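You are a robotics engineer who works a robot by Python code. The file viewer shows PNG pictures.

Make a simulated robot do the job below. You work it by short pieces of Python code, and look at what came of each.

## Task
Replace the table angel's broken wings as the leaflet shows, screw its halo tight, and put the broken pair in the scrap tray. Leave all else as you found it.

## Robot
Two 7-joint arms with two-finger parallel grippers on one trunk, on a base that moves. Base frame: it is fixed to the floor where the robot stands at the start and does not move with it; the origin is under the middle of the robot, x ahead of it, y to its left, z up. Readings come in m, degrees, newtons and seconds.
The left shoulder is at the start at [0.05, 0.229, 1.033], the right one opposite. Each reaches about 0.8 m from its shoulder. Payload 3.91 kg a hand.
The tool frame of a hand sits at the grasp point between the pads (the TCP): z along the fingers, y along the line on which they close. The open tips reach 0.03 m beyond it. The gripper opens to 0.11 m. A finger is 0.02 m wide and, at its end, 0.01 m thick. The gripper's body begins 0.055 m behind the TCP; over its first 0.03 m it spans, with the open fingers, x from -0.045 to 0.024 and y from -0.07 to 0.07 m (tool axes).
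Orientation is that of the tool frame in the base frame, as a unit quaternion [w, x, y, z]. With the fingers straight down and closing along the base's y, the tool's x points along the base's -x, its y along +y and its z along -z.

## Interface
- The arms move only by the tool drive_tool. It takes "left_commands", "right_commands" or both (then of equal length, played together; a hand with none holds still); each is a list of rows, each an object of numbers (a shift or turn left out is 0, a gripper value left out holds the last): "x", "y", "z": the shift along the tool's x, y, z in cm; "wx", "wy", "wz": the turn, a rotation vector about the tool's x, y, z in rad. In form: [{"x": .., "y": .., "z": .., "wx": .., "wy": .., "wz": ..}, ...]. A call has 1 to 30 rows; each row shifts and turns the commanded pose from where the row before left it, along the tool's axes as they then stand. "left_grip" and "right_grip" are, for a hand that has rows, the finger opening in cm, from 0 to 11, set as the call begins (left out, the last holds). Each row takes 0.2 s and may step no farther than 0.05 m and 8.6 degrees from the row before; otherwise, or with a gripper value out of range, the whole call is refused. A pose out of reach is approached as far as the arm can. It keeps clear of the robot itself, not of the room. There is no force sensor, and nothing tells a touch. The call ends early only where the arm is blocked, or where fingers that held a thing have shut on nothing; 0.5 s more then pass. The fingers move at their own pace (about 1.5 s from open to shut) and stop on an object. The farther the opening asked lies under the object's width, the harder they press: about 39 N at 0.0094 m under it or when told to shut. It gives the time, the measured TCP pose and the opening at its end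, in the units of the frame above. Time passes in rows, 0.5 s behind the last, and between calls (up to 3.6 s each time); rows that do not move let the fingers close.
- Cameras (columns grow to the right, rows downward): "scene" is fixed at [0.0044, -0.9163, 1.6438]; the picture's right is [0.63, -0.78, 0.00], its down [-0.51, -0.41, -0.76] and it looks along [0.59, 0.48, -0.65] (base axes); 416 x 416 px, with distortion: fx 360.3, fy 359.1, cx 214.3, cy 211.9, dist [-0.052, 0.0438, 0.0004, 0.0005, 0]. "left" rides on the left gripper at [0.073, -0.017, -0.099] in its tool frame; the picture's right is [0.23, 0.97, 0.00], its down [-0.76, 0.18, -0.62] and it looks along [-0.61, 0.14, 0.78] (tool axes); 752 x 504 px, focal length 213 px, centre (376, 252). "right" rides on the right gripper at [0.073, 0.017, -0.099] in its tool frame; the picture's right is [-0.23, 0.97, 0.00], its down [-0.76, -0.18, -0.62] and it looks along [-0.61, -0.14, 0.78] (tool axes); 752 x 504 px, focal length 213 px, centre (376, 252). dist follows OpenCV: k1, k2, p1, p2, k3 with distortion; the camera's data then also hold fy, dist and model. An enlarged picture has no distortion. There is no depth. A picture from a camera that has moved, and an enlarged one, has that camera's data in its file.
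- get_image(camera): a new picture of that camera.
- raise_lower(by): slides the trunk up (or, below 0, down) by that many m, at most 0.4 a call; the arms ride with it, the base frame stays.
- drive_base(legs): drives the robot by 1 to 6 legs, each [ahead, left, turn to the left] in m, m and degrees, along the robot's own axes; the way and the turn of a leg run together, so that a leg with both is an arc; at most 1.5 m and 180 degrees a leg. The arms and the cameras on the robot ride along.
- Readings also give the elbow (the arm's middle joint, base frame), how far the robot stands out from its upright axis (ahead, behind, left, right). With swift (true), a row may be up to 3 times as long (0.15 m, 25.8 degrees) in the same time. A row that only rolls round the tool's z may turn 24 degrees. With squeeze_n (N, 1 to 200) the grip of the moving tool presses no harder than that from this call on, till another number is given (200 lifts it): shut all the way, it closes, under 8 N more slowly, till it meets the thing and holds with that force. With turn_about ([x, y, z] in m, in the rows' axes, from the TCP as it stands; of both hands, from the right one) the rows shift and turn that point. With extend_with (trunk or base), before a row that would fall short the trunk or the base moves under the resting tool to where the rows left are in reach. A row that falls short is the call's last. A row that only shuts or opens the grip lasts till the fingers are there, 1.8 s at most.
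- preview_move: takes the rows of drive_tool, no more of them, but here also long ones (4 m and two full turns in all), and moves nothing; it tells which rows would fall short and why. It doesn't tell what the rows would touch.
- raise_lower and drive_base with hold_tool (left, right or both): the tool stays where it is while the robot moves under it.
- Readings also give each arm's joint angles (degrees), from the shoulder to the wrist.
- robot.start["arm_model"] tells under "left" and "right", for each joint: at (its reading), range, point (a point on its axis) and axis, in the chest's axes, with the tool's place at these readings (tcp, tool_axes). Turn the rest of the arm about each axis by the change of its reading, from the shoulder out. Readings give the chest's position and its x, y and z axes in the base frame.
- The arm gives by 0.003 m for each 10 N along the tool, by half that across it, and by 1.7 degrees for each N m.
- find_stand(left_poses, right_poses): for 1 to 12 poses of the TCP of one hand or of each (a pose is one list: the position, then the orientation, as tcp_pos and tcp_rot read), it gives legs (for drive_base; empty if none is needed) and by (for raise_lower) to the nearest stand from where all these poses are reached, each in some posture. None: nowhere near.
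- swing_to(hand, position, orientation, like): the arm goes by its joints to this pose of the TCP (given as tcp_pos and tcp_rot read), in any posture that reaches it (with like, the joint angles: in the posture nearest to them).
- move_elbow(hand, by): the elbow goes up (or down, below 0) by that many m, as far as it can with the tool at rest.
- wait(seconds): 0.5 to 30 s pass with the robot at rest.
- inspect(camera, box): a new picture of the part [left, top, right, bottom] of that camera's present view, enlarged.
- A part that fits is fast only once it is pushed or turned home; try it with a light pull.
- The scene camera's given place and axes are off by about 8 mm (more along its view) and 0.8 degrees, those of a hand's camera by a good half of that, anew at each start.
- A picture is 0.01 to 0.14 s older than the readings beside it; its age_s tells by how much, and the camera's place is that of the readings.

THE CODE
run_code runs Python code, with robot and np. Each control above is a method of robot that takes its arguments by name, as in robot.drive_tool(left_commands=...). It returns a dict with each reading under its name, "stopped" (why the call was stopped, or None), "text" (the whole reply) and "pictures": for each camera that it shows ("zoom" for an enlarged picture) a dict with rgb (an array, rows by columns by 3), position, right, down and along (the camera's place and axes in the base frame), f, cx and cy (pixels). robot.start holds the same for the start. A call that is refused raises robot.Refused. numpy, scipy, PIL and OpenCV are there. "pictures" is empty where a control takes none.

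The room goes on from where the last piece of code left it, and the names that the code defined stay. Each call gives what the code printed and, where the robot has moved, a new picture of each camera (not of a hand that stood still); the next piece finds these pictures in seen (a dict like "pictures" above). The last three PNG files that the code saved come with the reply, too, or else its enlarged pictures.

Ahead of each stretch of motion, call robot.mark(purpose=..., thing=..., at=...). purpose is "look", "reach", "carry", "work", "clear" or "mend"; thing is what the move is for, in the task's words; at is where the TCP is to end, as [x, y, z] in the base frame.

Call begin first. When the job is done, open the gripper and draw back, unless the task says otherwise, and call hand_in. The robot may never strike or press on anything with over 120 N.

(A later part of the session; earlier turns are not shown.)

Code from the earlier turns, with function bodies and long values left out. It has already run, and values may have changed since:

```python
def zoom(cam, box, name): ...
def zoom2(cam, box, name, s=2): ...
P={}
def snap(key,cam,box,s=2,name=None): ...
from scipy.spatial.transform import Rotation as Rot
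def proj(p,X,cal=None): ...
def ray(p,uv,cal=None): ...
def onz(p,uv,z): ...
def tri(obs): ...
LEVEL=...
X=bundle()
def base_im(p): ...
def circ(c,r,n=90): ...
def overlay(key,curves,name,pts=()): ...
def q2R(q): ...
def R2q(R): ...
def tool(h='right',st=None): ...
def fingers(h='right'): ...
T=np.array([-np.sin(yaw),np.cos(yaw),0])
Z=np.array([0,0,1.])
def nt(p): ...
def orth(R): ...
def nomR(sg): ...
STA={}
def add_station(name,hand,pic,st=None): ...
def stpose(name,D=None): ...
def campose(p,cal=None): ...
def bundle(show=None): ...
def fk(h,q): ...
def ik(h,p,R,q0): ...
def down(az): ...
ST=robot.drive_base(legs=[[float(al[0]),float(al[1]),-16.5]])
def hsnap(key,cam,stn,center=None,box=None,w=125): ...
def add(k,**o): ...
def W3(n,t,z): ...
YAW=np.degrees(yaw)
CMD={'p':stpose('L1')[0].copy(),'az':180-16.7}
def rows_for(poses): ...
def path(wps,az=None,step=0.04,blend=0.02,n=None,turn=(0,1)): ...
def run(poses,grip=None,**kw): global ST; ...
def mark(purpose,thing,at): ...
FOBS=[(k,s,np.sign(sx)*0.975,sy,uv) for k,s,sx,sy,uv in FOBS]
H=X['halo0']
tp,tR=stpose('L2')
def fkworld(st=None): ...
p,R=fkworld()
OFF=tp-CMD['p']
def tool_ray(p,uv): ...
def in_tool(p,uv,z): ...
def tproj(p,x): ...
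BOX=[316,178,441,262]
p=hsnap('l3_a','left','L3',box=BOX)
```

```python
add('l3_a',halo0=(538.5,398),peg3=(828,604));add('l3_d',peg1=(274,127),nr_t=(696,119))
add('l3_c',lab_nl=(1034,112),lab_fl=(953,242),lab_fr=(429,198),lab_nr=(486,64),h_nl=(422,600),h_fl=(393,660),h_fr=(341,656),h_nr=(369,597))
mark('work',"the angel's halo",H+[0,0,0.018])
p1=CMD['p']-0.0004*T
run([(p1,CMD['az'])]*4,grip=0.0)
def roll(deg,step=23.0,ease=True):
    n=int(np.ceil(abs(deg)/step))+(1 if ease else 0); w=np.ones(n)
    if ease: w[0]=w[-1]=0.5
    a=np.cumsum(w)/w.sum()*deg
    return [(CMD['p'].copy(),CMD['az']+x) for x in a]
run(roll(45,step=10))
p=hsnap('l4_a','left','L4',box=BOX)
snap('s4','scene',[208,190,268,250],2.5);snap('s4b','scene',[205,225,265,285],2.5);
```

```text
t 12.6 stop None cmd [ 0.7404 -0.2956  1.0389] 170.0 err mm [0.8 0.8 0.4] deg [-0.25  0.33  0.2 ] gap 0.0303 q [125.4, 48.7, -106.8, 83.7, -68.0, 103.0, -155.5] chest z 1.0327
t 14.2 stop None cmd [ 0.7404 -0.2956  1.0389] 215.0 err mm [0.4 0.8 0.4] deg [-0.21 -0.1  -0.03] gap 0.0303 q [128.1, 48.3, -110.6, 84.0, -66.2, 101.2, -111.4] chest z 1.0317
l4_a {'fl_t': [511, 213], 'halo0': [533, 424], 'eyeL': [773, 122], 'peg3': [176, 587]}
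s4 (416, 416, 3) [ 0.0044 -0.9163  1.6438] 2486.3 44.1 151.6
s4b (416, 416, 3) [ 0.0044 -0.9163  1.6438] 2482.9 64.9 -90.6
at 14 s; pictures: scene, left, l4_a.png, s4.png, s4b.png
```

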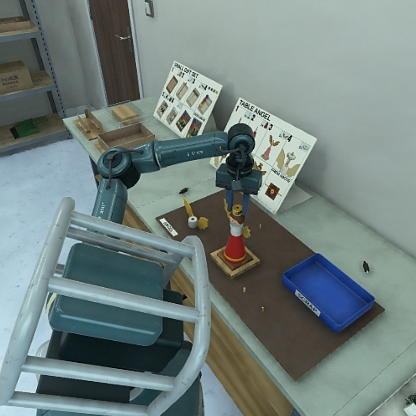

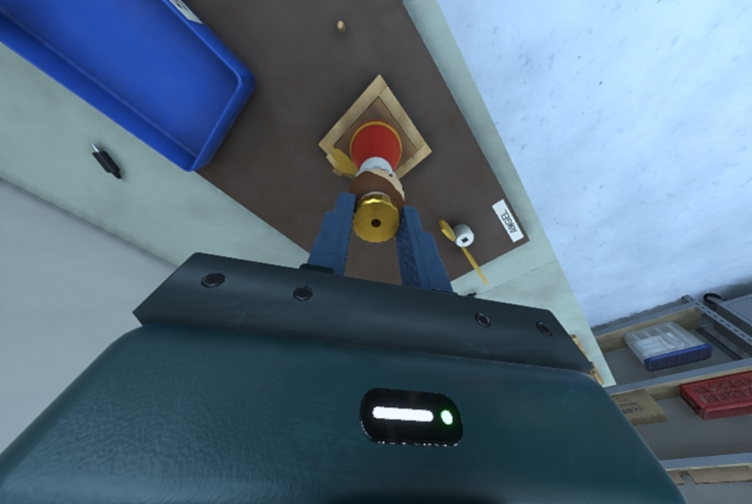

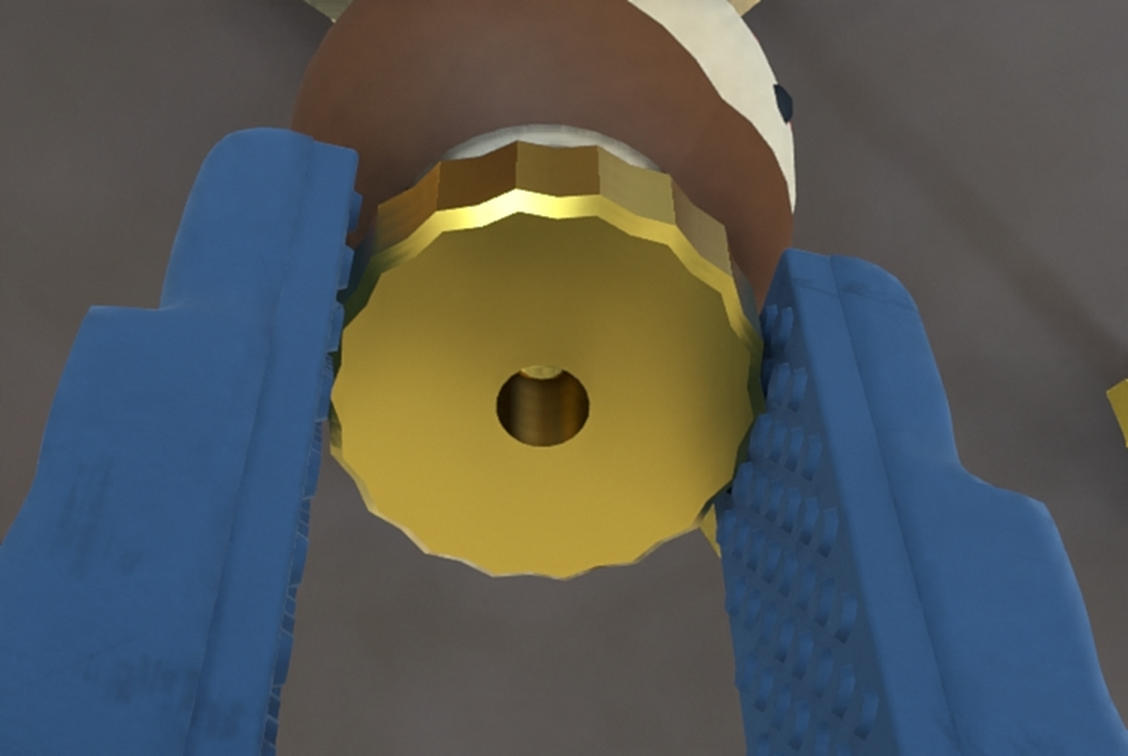

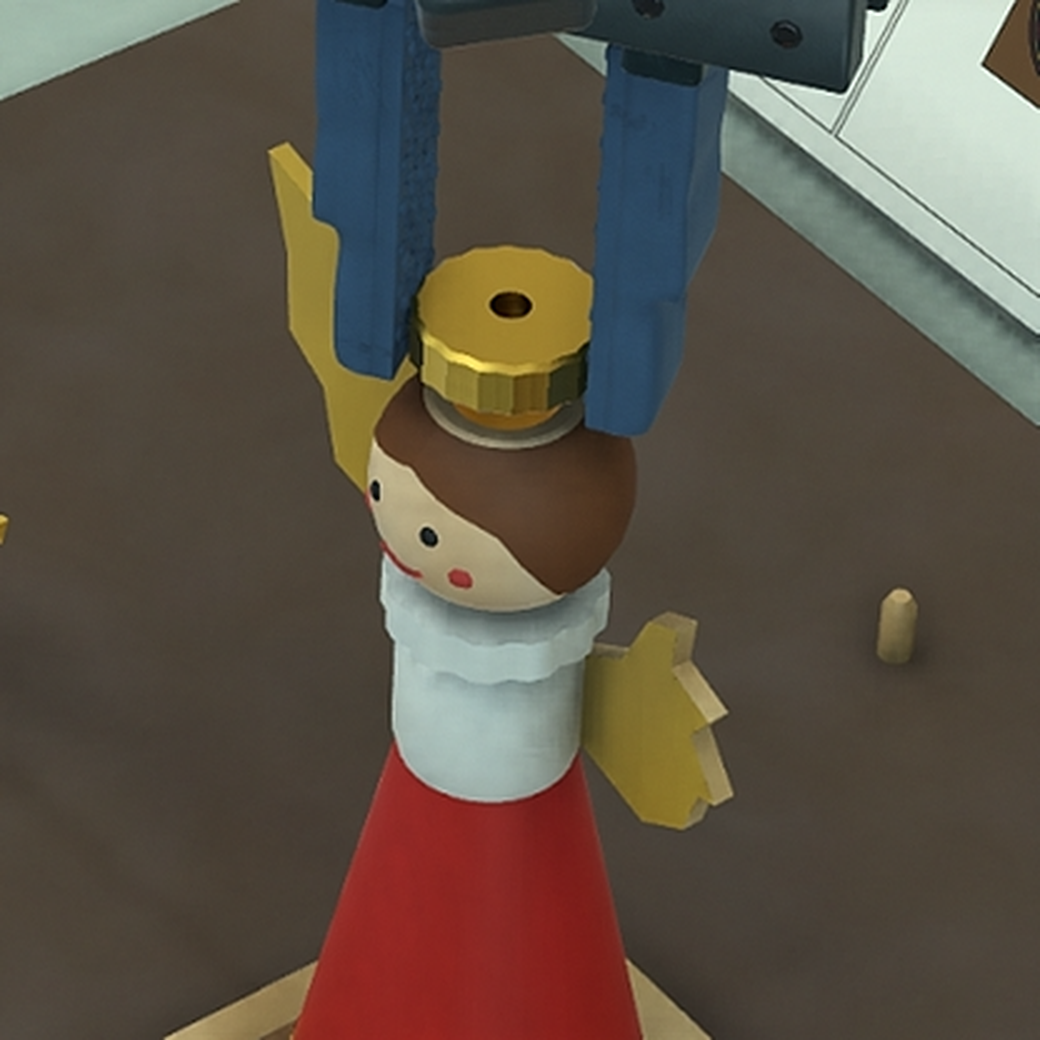

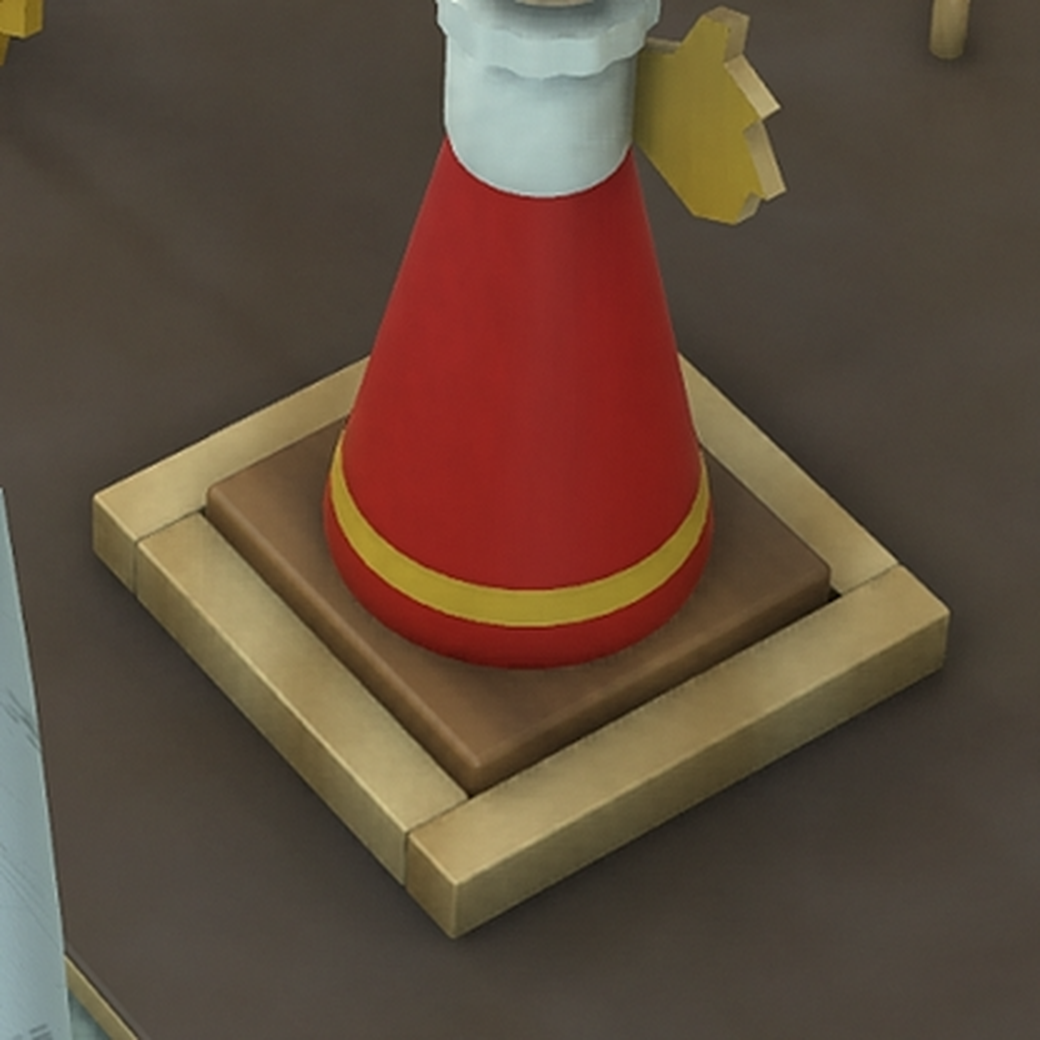

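```python
run(roll(274))
p=hsnap('l5_a','left','L5',box=BOX)
snap('s5','scene',[208,190,268,250],2.5);snap('s5b','scene',[205,225,265,285],2.5);print([l for l in ST['text'].split('\n') if 'allow' in l])
```

```text
t 17.2 stop None cmd [ 0.7404 -0.2956  1.0389] 489.0 err mm [1.2 0.7 1.7] deg [-0.14 -0.08  0.14] gap 0.0303 q [140.8, 43.0, -131.5, 84.0, -55.4, 92.0, 157.5] chest z 1.0318
l5_a {'fr_t': [486, 193], 'halo0': [554, 404], 'eyeR': [332, 60]}
s5 (416, 416, 3) [ 0.0044 -0.9163  1.6438] 2486.3 44.1 151.6
s5b (416, 416, 3) [ 0.0044 -0.9163  1.6438] 2482.9 64.9 -90.6
["left joints allow a turn about the tool's z of: [340.0, -20.0]"]
at 17 s; pictures: scene, left, l5_a.png, s5.png, s5b.png
```

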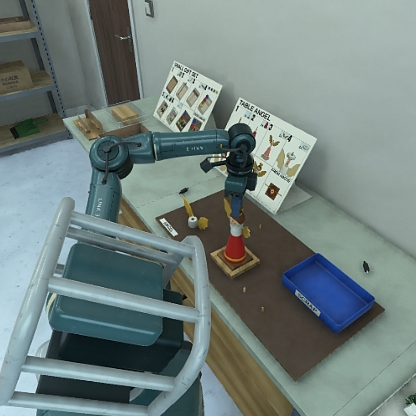

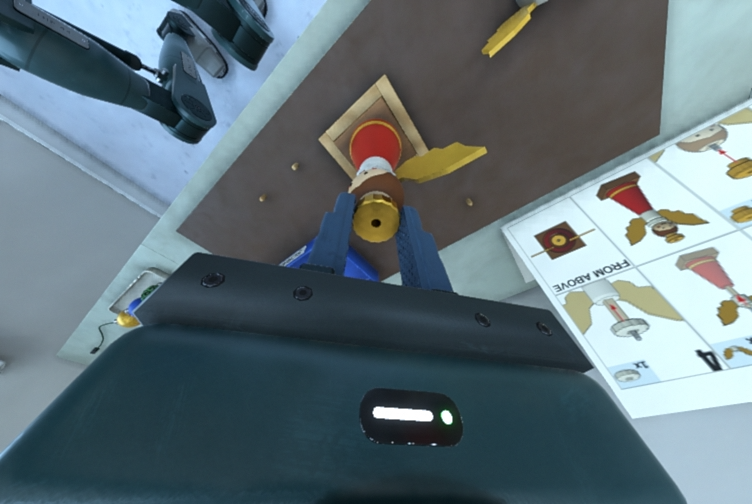

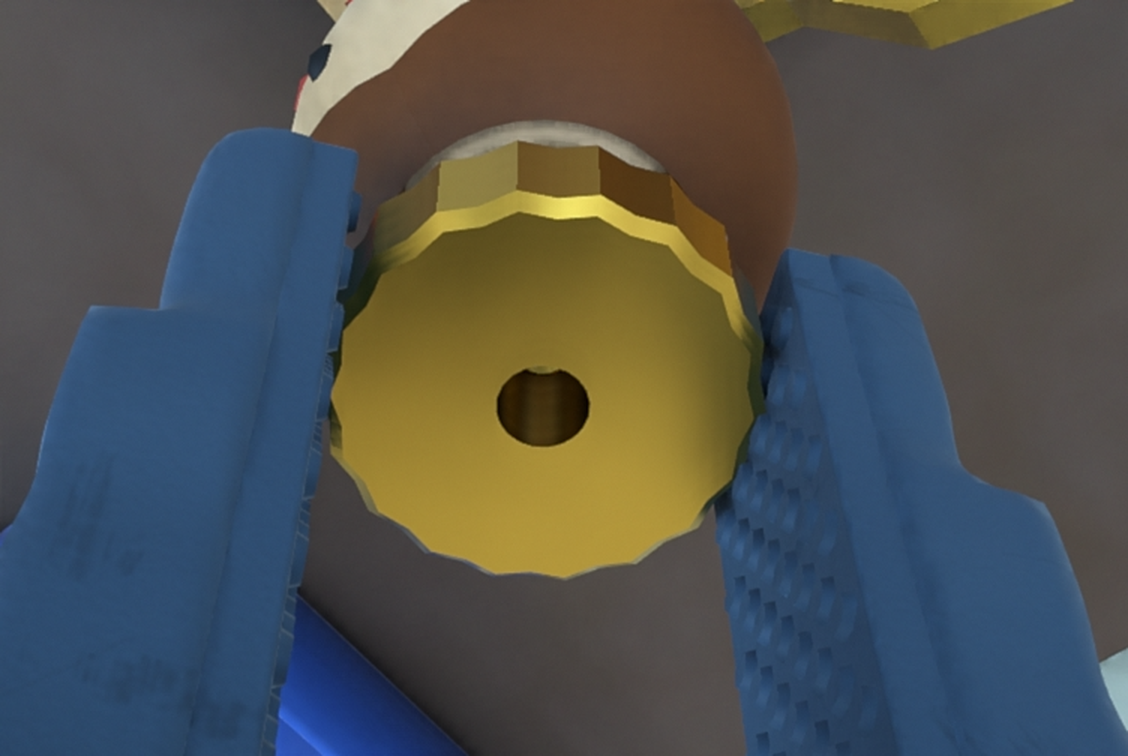

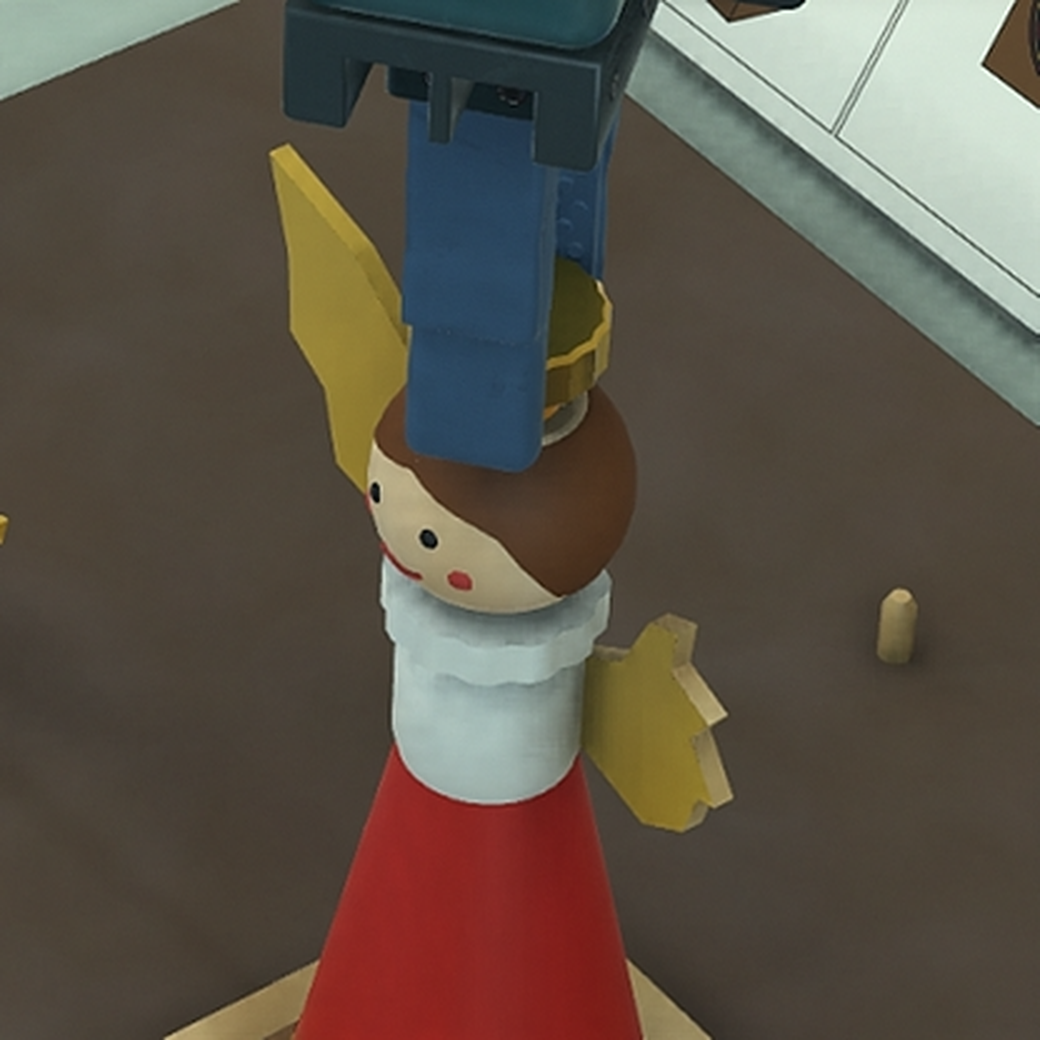

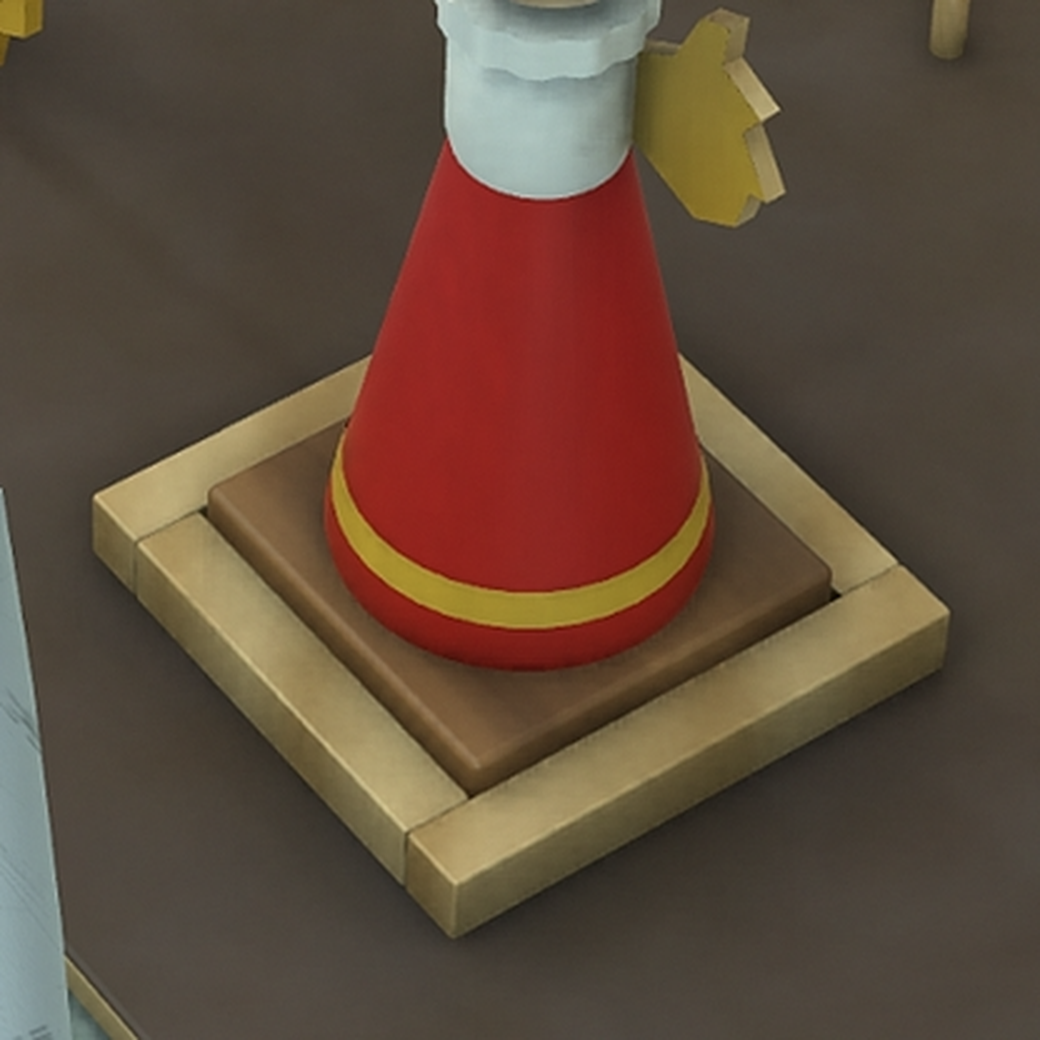

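```python
def hold(n=1): return [(CMD['p'].copy(),CMD['az'])]*n
def rollseq(p,az0,az1,first=8.0,step=23.5):
    s=np.sign(az1-az0); a=az0+s*first; rest=abs(az1-a); n=int(np.ceil(rest/step+0.5)); w=np.ones(n); w[-1]=0.5
    return [(p.copy(),a)]+[(p.copy(),a+s*x) for x in np.cumsum(w)/w.sum()*rest]
def stroke(az0,az1,dz,**kw):
    ok=run(hold()+rollseq(CMD['p']+dz*Z,CMD['az'],az0),grip=4.2)
    return ok and run(hold(2)+rollseq(CMD['p'],az0,az1),grip=0.0,**kw)
TURN=319
stroke(170,490,0.0012); TURN+=320
p=hsnap('l6_a','left','L6',box=BOX)
snap('s6','scene',[208,190,268,250],2.5);
```

```text
t 21.0 stop None cmd [ 0.7404 -0.2956  1.0401] 186.6 err mm [0.7 0.6 0.8] deg [-0.07 -0.25 -0.21] gap 0.0422 q [120.2, 49.7, -98.3, 84.2, -71.9, 106.3, -137.8] chest z 1.0319
t 25.3 stop None cmd [ 0.7404 -0.2956  1.0401] 506.6 err mm [0.9 1.1 1.3] deg [-0.1   0.13  0.31] gap 0.0306 q [144.9, 39.8, -139.1, 84.0, -50.5, 88.6, 172.5] chest z 1.0319
l6_a {'fr_t': [357, 164], 'halo0': [556, 407], 'eyeR': [387, 7]}
s6 (416, 416, 3) [ 0.0044 -0.9163  1.6438] 2486.3 44.1 151.6
at 25 s; pictures: scene, left, l6_a.png, s6.png
```

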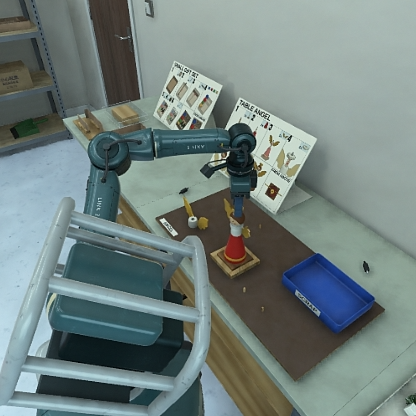

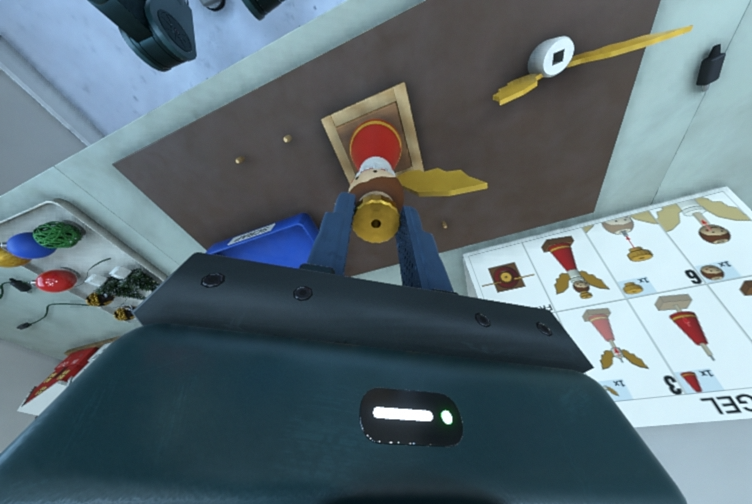

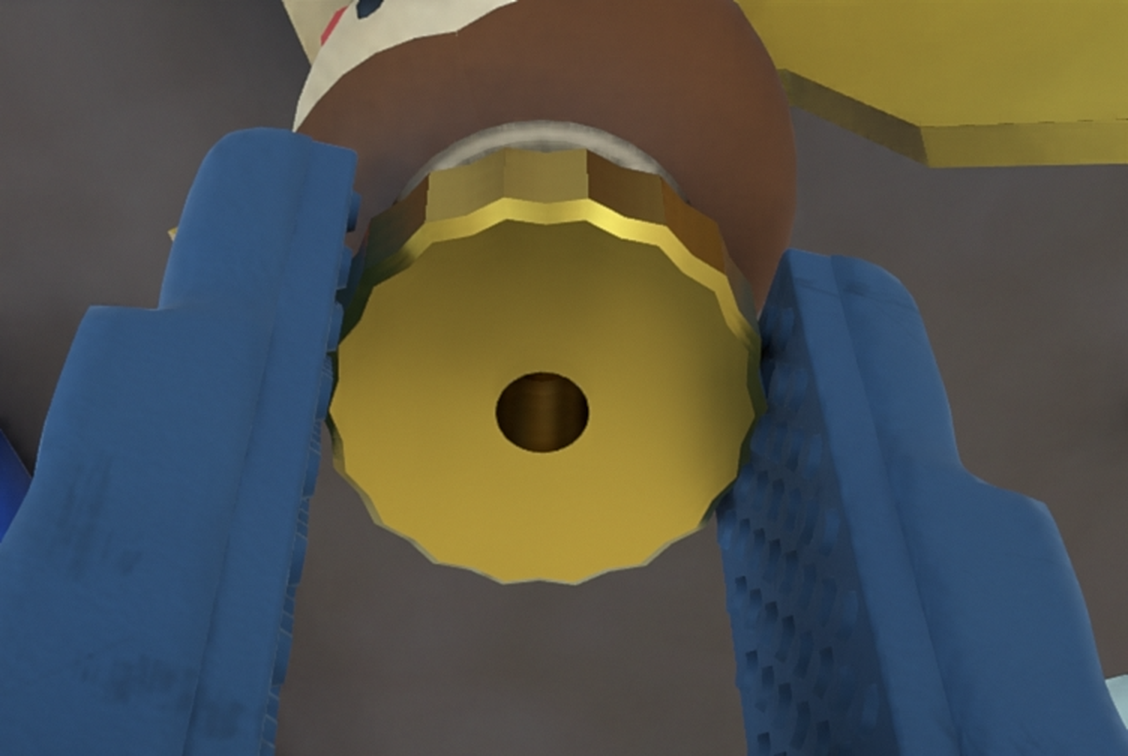

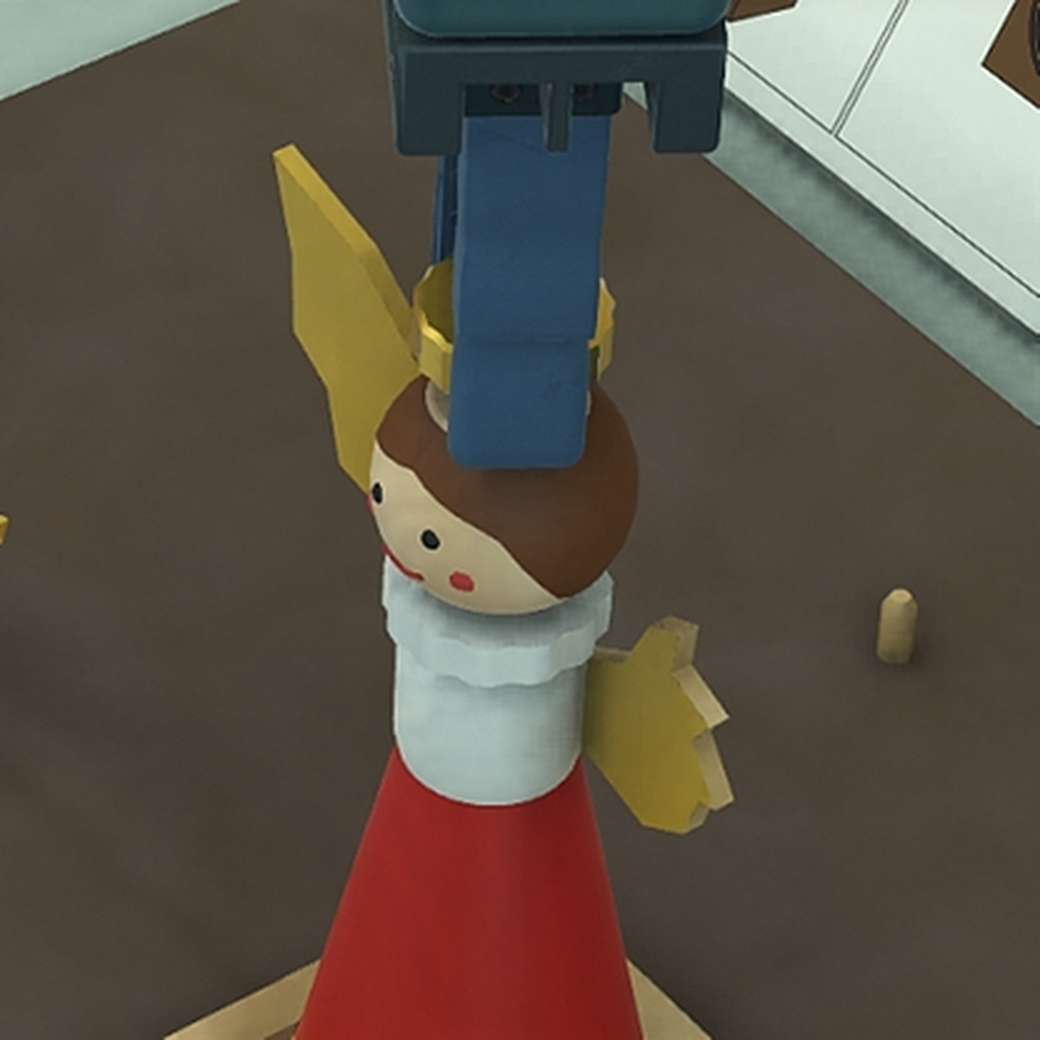

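```python
run([(CMD['p']+0.0011*Z,CMD['az']),(CMD['p']+0.0022*Z,CMD['az'])])
p=hsnap('l7_a','left','L7',box=BOX)
snap('s7','scene',[208,190,268,250],2.5);
```

```text
t 25.7 stop None cmd [ 0.7404 -0.2956  1.0423] 506.6 err mm [ 1.1  0.8 -0.8] deg [0.02 0.11 0.05] gap 0.0306 q [144.8, 39.7, -139.0, 83.8, -50.5, 88.7, 172.3] chest z 1.0318
l7_a {'fr_t': [357, 164], 'halo0': [558, 402], 'eyeR': [387, 3]}
s7 (416, 416, 3) [ 0.0044 -0.9163  1.6438] 2486.3 44.1 151.6
at 26 s; pictures: scene, l7_a.png, s7.png
```

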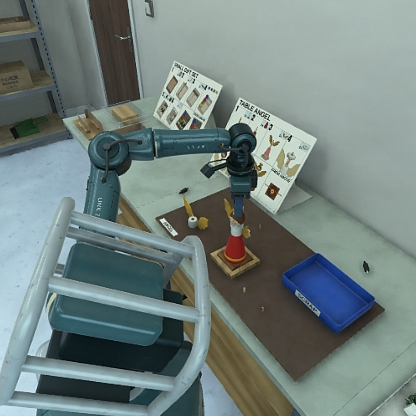

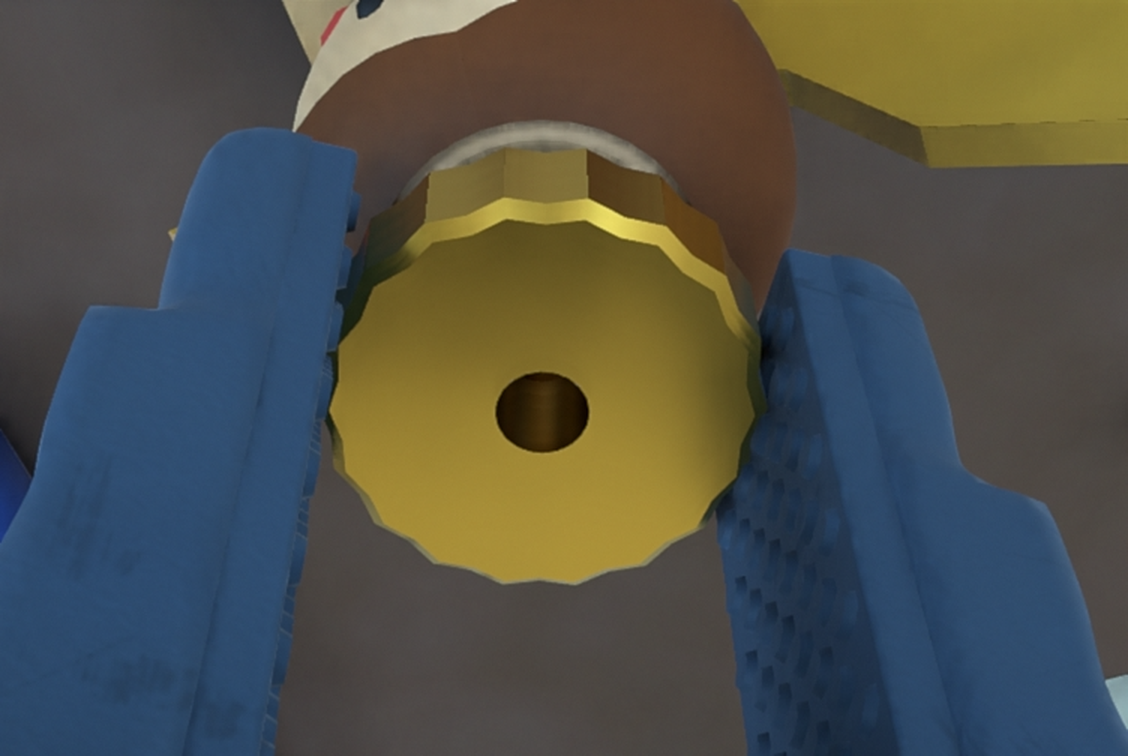

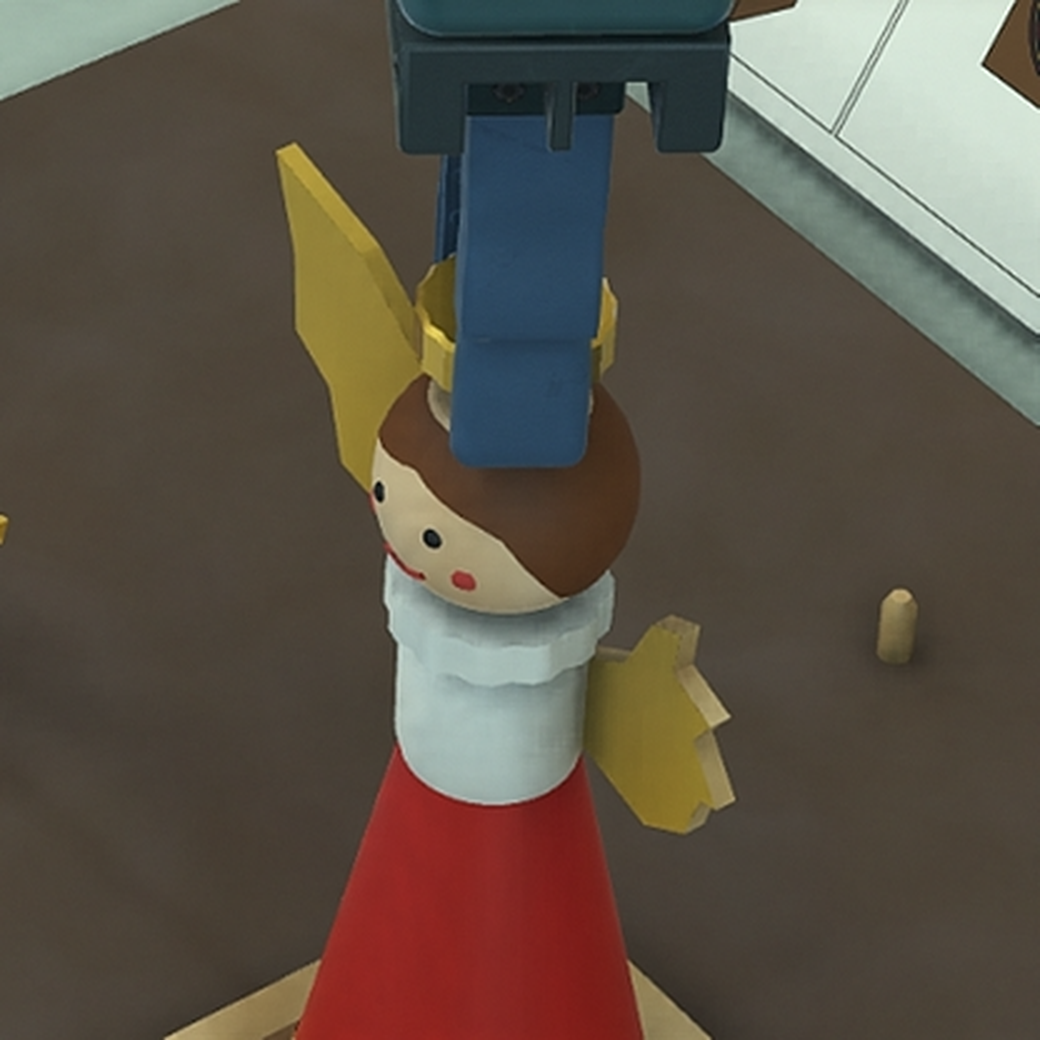

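```python
def ustroke(az0,az1,dz,pull=0.0022):
    ok=run(hold()+rollseq(CMD['p']+dz*Z,CMD['az'],YAW+az0),grip=4.2)
    return ok and run(hold(2)+rollseq(CMD['p'],YAW+az0,YAW+az1)+[(CMD['p']+pull*Z,YAW+az1)],grip=0.0)
ustroke(170,490,-0.0008); TURN+=320
p=hsnap('l8_a','left','L8',box=BOX)
snap('s8','scene',[208,190,268,250],2.5);
```

```text
t 29.8 stop None cmd [ 0.7404 -0.2956  1.0415] 170.0 err mm [0.9 0.  0.6] deg [-0.01  0.11  0.06] gap 0.0425 q [119.8, 49.5, -97.7, 83.8, -72.1, 107.0, -154.2] chest z 1.0336
t 34.2 stop None cmd [ 0.7404 -0.2956  1.0437] 490.0 err mm [ 0.5  0.6 -0.9] deg [0.03 0.11 0.22] gap 0.0306 q [140.7, 42.8, -131.0, 83.6, -55.5, 92.7, 158.6] chest z 1.0322
l8_a {'fr_t': [483, 191], 'halo0': [565, 387], 'eyeR': [347, 48]}
s8 (416, 416, 3) [ 0.0044 -0.9163  1.6438] 2486.3 44.1 151.6
at 34 s; pictures: scene, left, l8_a.png, s8.png
```

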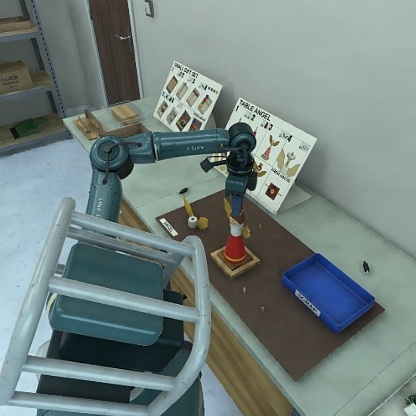

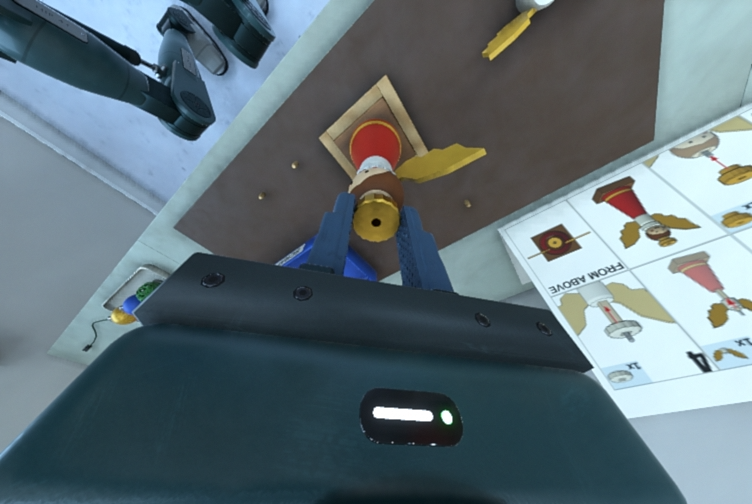

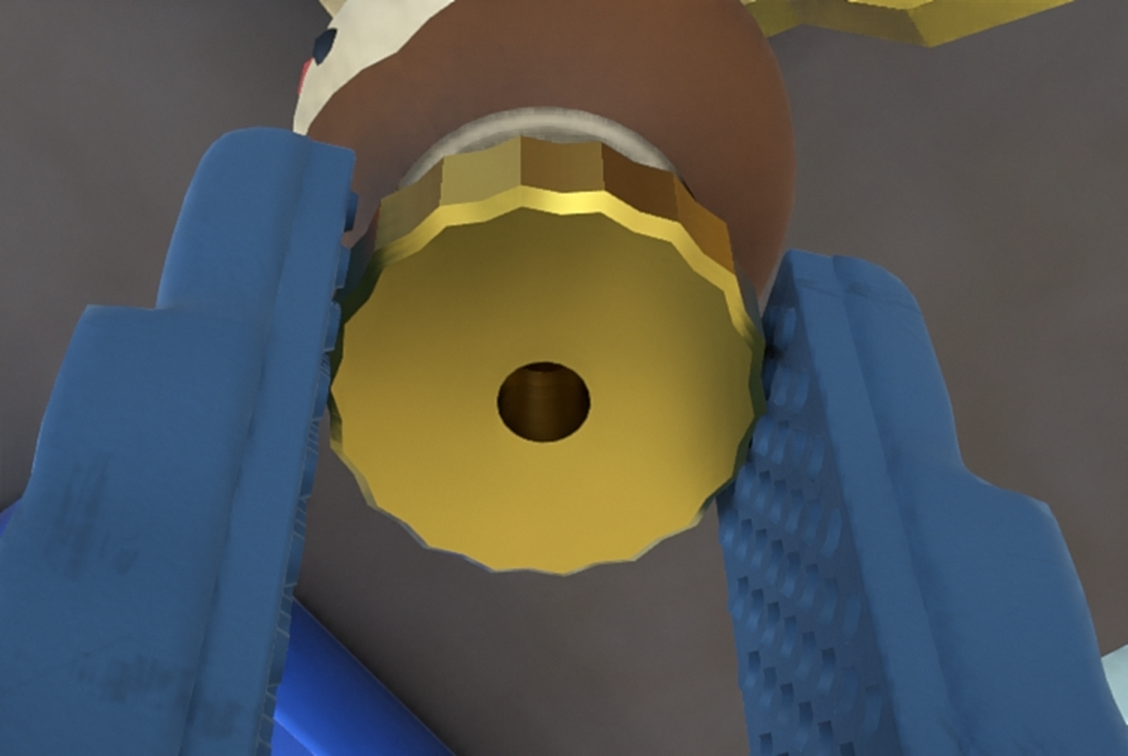

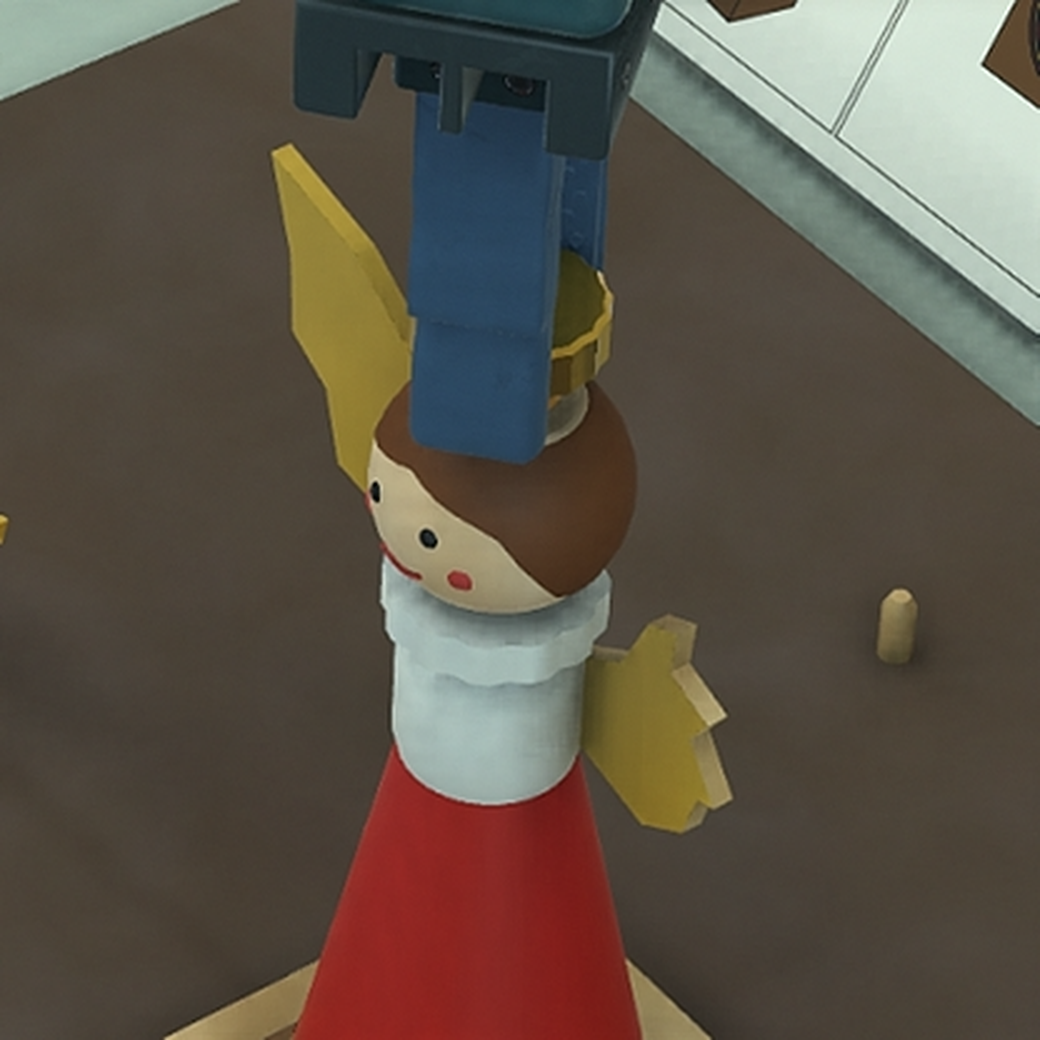

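```python
import cv2
from scipy import ndimage as ndi
def hole(p,guess=(543,405)):
    g=p['rgb'].astype(float)[...,0]; c=np.array(guess)/1.5; pts=[]
    for a in np.linspace(0,2*np.pi,48,endpoint=False):
        r=np.arange(14,44,0.25); d=np.array([np.cos(a),np.sin(a)])
        v=ndi.gaussian_filter1d(ndi.map_coordinates(g,[c[1]+r*d[1]-.5,c[0]+r*d[0]-.5],order=1),3,order=1)
        pts.append(c+r[np.argmax(v)]*d)
    (u,v),(a,b),_=cv2.fitEllipse(np.float32(pts)*1.5); return np.array([u,v]),a,b
def rim(p):
    g=p['rgb'].astype(float)[...,2]; out=[]
    for u in range(335,392,2):
        col=g[30:100,u-1:u+2].mean(1); d=ndi.gaussian_filter1d(col,1.2,order=1)
        i=np.where((d>0.5*d.max()))[0][0]
        while d[i+1]>d[i]: i+=1
        out.append((u+.5,30.5+i+0.5*(d[i-1]-d[i+1])/(d[i-1]-2*d[i]+d[i+1])))
    o=np.array(out)*1.5; c=np.polyfit(o[:,0],o[:,1],2); return np.polyval(c,543)
for k in ['l3_a','l4_a','l5_a','l6_a','l7_a','l8_a']:
    h,a,b=hole(P[k]); r=rim(P[k]); print(k,h,round(a,1),round(b,1),round(r,2),round(r-h[1],2))
print(tproj(P['l8_a'],[[.012,0,.038],[.012,0,.039],[0,0,.018],[0,0,.019],[.001,0,.018],[.013,0,.038]]))
```

```text
l3_a [538.4889 400.917 ] 75.7 95.4 116.93 -283.99
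l4_a [543.0038 408.791 ] 75.0 96.0 124.75 -284.04
l5_a [542.9219 407.7445] 77.6 94.2 120.9 -286.85
l6_a [542.4976 412.4399] 80.4 93.1 121.08 -291.36
l7_a [542.4091 412.446 ] 80.4 93.1 121.12 -291.32
l8_a [543.7991 402.1533] 80.7 93.0 107.69 -294.47
[[580.9731 124.3599]
 [580.6964 118.9346]
 [544.6156 398.6503]
 [544.5308 391.3188]
 [547.9884 386.6271]
 [584.3059 111.8605]]
at 34 s; pictures: none, as the robot has not moved
```

```python
run([(CMD['p']+0.001*Z,CMD['az']),(CMD['p']+0.002*Z,CMD['az'])])
def chk(k):
    p=hsnap('l%s_a'%k,'left','L%s'%k,box=BOX); h,a,b=hole(p); r=rim(p); print(h,round(a,1),round(b,1),round(r,2),'norm',round(r-h[1]+(h[1]-406)*0.26,2))
    snap('s%s'%k,'scene',[208,190,268,250],2.5)
chk(9)
```

```text
t 34.8 stop None cmd [ 0.7404 -0.2956  1.0457] 490.0 err mm [-0.7  0.5 -1.5] deg [ 0.03  0.11 -0.04] gap 0.0306 q [140.7, 42.7, -130.9, 83.4, -55.4, 92.9, 158.4] chest z 1.0323
l9_a {'fr_t': [484, 191], 'halo0': [564, 386], 'eyeR': [347, 50]}
[543.7935 402.2102] 80.5 93.1 107.69 norm -295.51
s9 (416, 416, 3) [ 0.0044 -0.9163  1.6438] 2486.3 44.1 151.6
at 35 s; pictures: scene, l9_a.png, s9.png
```

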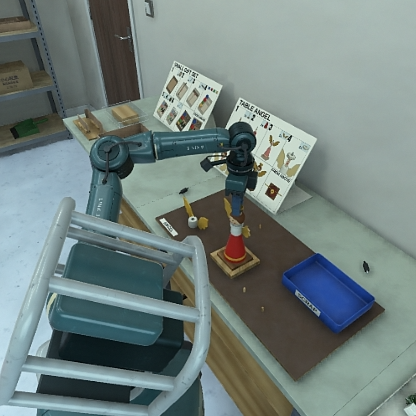

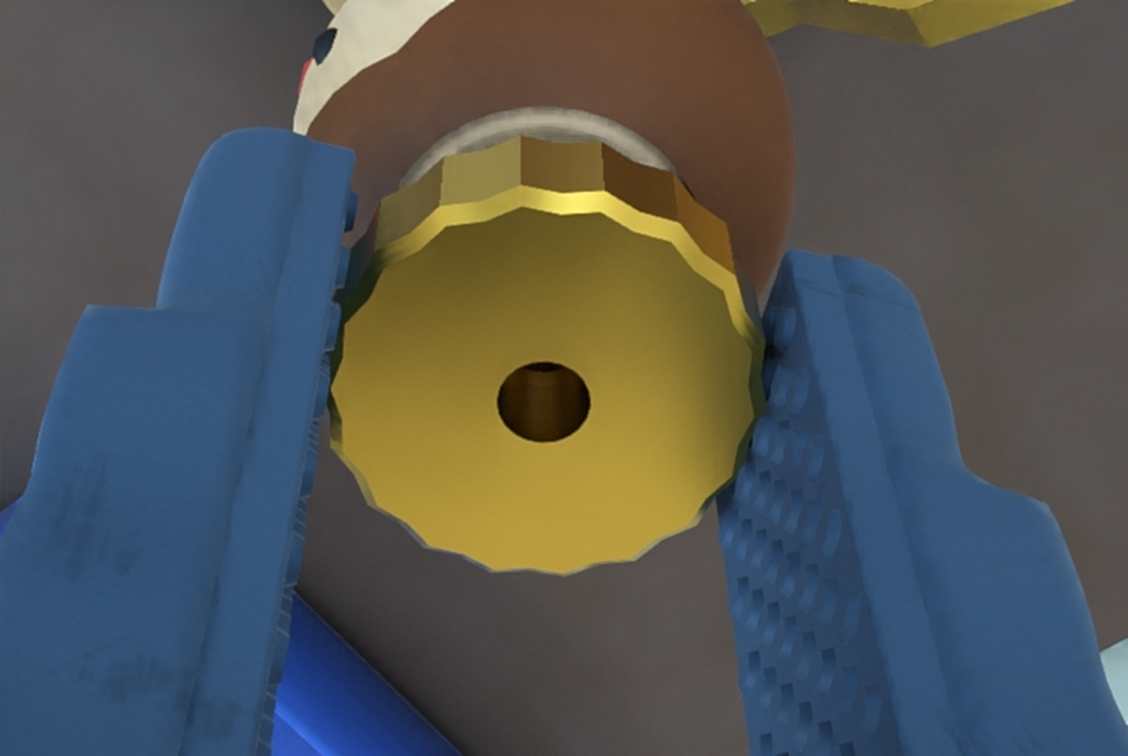

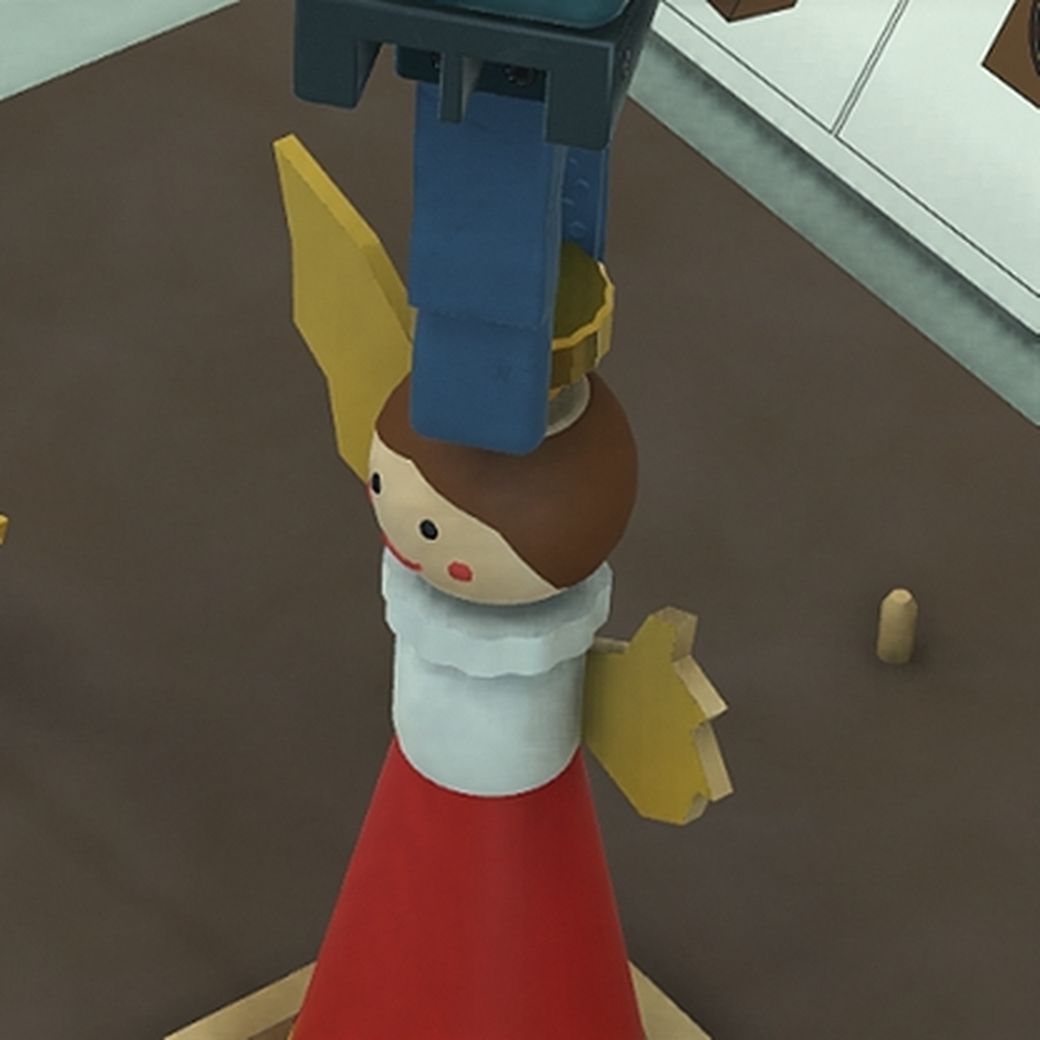

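```python
run([(CMD['p']-0.0015*Z,CMD['az']),(CMD['p']-0.003*Z,CMD['az'])])
def meas():
    p=robot.inspect(camera='left',box=BOX)['pictures']['zoom']; h,a,b=hole(p); r=rim(p); return h,r-h[1]+(h[1]-406)*0.26
dz=-0.0003
def unscrew(nmax):
    global TURN,dz
    for i in range(nmax):
        ok=run(hold()+rollseq(CMD['p']+dz*Z,CMD['az'],YAW+165),grip=4.2) and run(hold(2)+rollseq(CMD['p'],YAW+165,YAW+495),grip=0.0)
        TURN+=330; h,m0=meas()
        if not ok or abs(ST['left_finger_gap']-0.0305)>0.001: return
        run([(CMD['p']+0.0022*Z,CMD['az'])]); h,m1=meas(); dz=-0.0013
        print('turns',TURN/360,h,m0,m1)
        if abs(m1-m0)>0.7: print('FREE'); return
unscrew(2); chk(10)
```

```text
t 35.6 stop None cmd [ 0.7404 -0.2956  1.0427] 490.0 err mm [ 1.2 -0.6  0.4] deg [ 0.14  0.08 -0.04] gap 0.0306 q [140.7, 42.8, -130.9, 83.8, -55.7, 92.6, 158.6] chest z 1.0324
t 39.4 stop None cmd [ 0.7404 -0.2956  1.0424] 165.0 err mm [0.6 1.1 1.3] deg [-0.34 -0.   -0.14] gap 0.0418 q [118.7, 49.5, -95.6, 83.3, -72.8, 108.0, -159.2] chest z 1.0322
t 43.9 stop None cmd [ 0.7404 -0.2956  1.0424] 495.0 err mm [0.5 0.9 1.1] deg [-0.08  0.14  0.21] gap 0.0305 q [140.1, 43.1, -130.1, 83.5, -55.9, 93.0, 163.7] chest z 1.0338
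t 44.4 stop None cmd [ 0.7404 -0.2956  1.0446] 495.0 err mm [ 0.6  1.  -1. ] deg [-0.22  0.06  0.11] gap 0.0305 q [140.1, 43.1, -130.1, 83.4, -55.9, 93.0, 163.7] chest z 1.0337
turns 3.5805555555555557 [544.2248 403.2933] -301.5027881295686 -301.526915166959
t 48.4 stop None cmd [ 0.7404 -0.2956  1.0433] 165.0 err mm [1.  1.2 0.3] deg [-0.23 -0.12 -0.14] gap 0.0415 q [117.3, 49.7, -93.5, 83.7, -73.8, 108.8, -158.8] chest z 1.0325
t 53.0 stop None cmd [ 0.7404 -0.2956  1.0433] 495.0 err mm [1.  1.  0.7] deg [-0.14 -0.08  0.47] gap 0.0306 q [139.3, 43.7, -128.3, 83.4, -56.9, 93.9, 164.7] chest z 1.032
t 53.5 stop None cmd [ 0.7404 -0.2956  1.0455] 495.0 err mm [ 0.8  1.1 -1.6] deg [0.   0.   0.21] gap 0.0306 q [140.1, 43.2, -129.8, 83.5, -56.0, 93.3, 164.1] chest z 1.0325
turns 4.497222222222222 [543.4111 404.4247] -303.96035015529793 -303.6260115292512
l10_a {'fr_t': [442, 181], 'halo0': [558, 381], 'eyeR': [355, 26]}
[543.4155 404.4109] 80.5 93.0 101.22 norm -303.6
s10 (416, 416, 3) [ 0.0044 -0.9163  1.6438] 2486.3 44.1 151.6
at 53 s; pictures: scene, left, l10_a.png, s10.png
```

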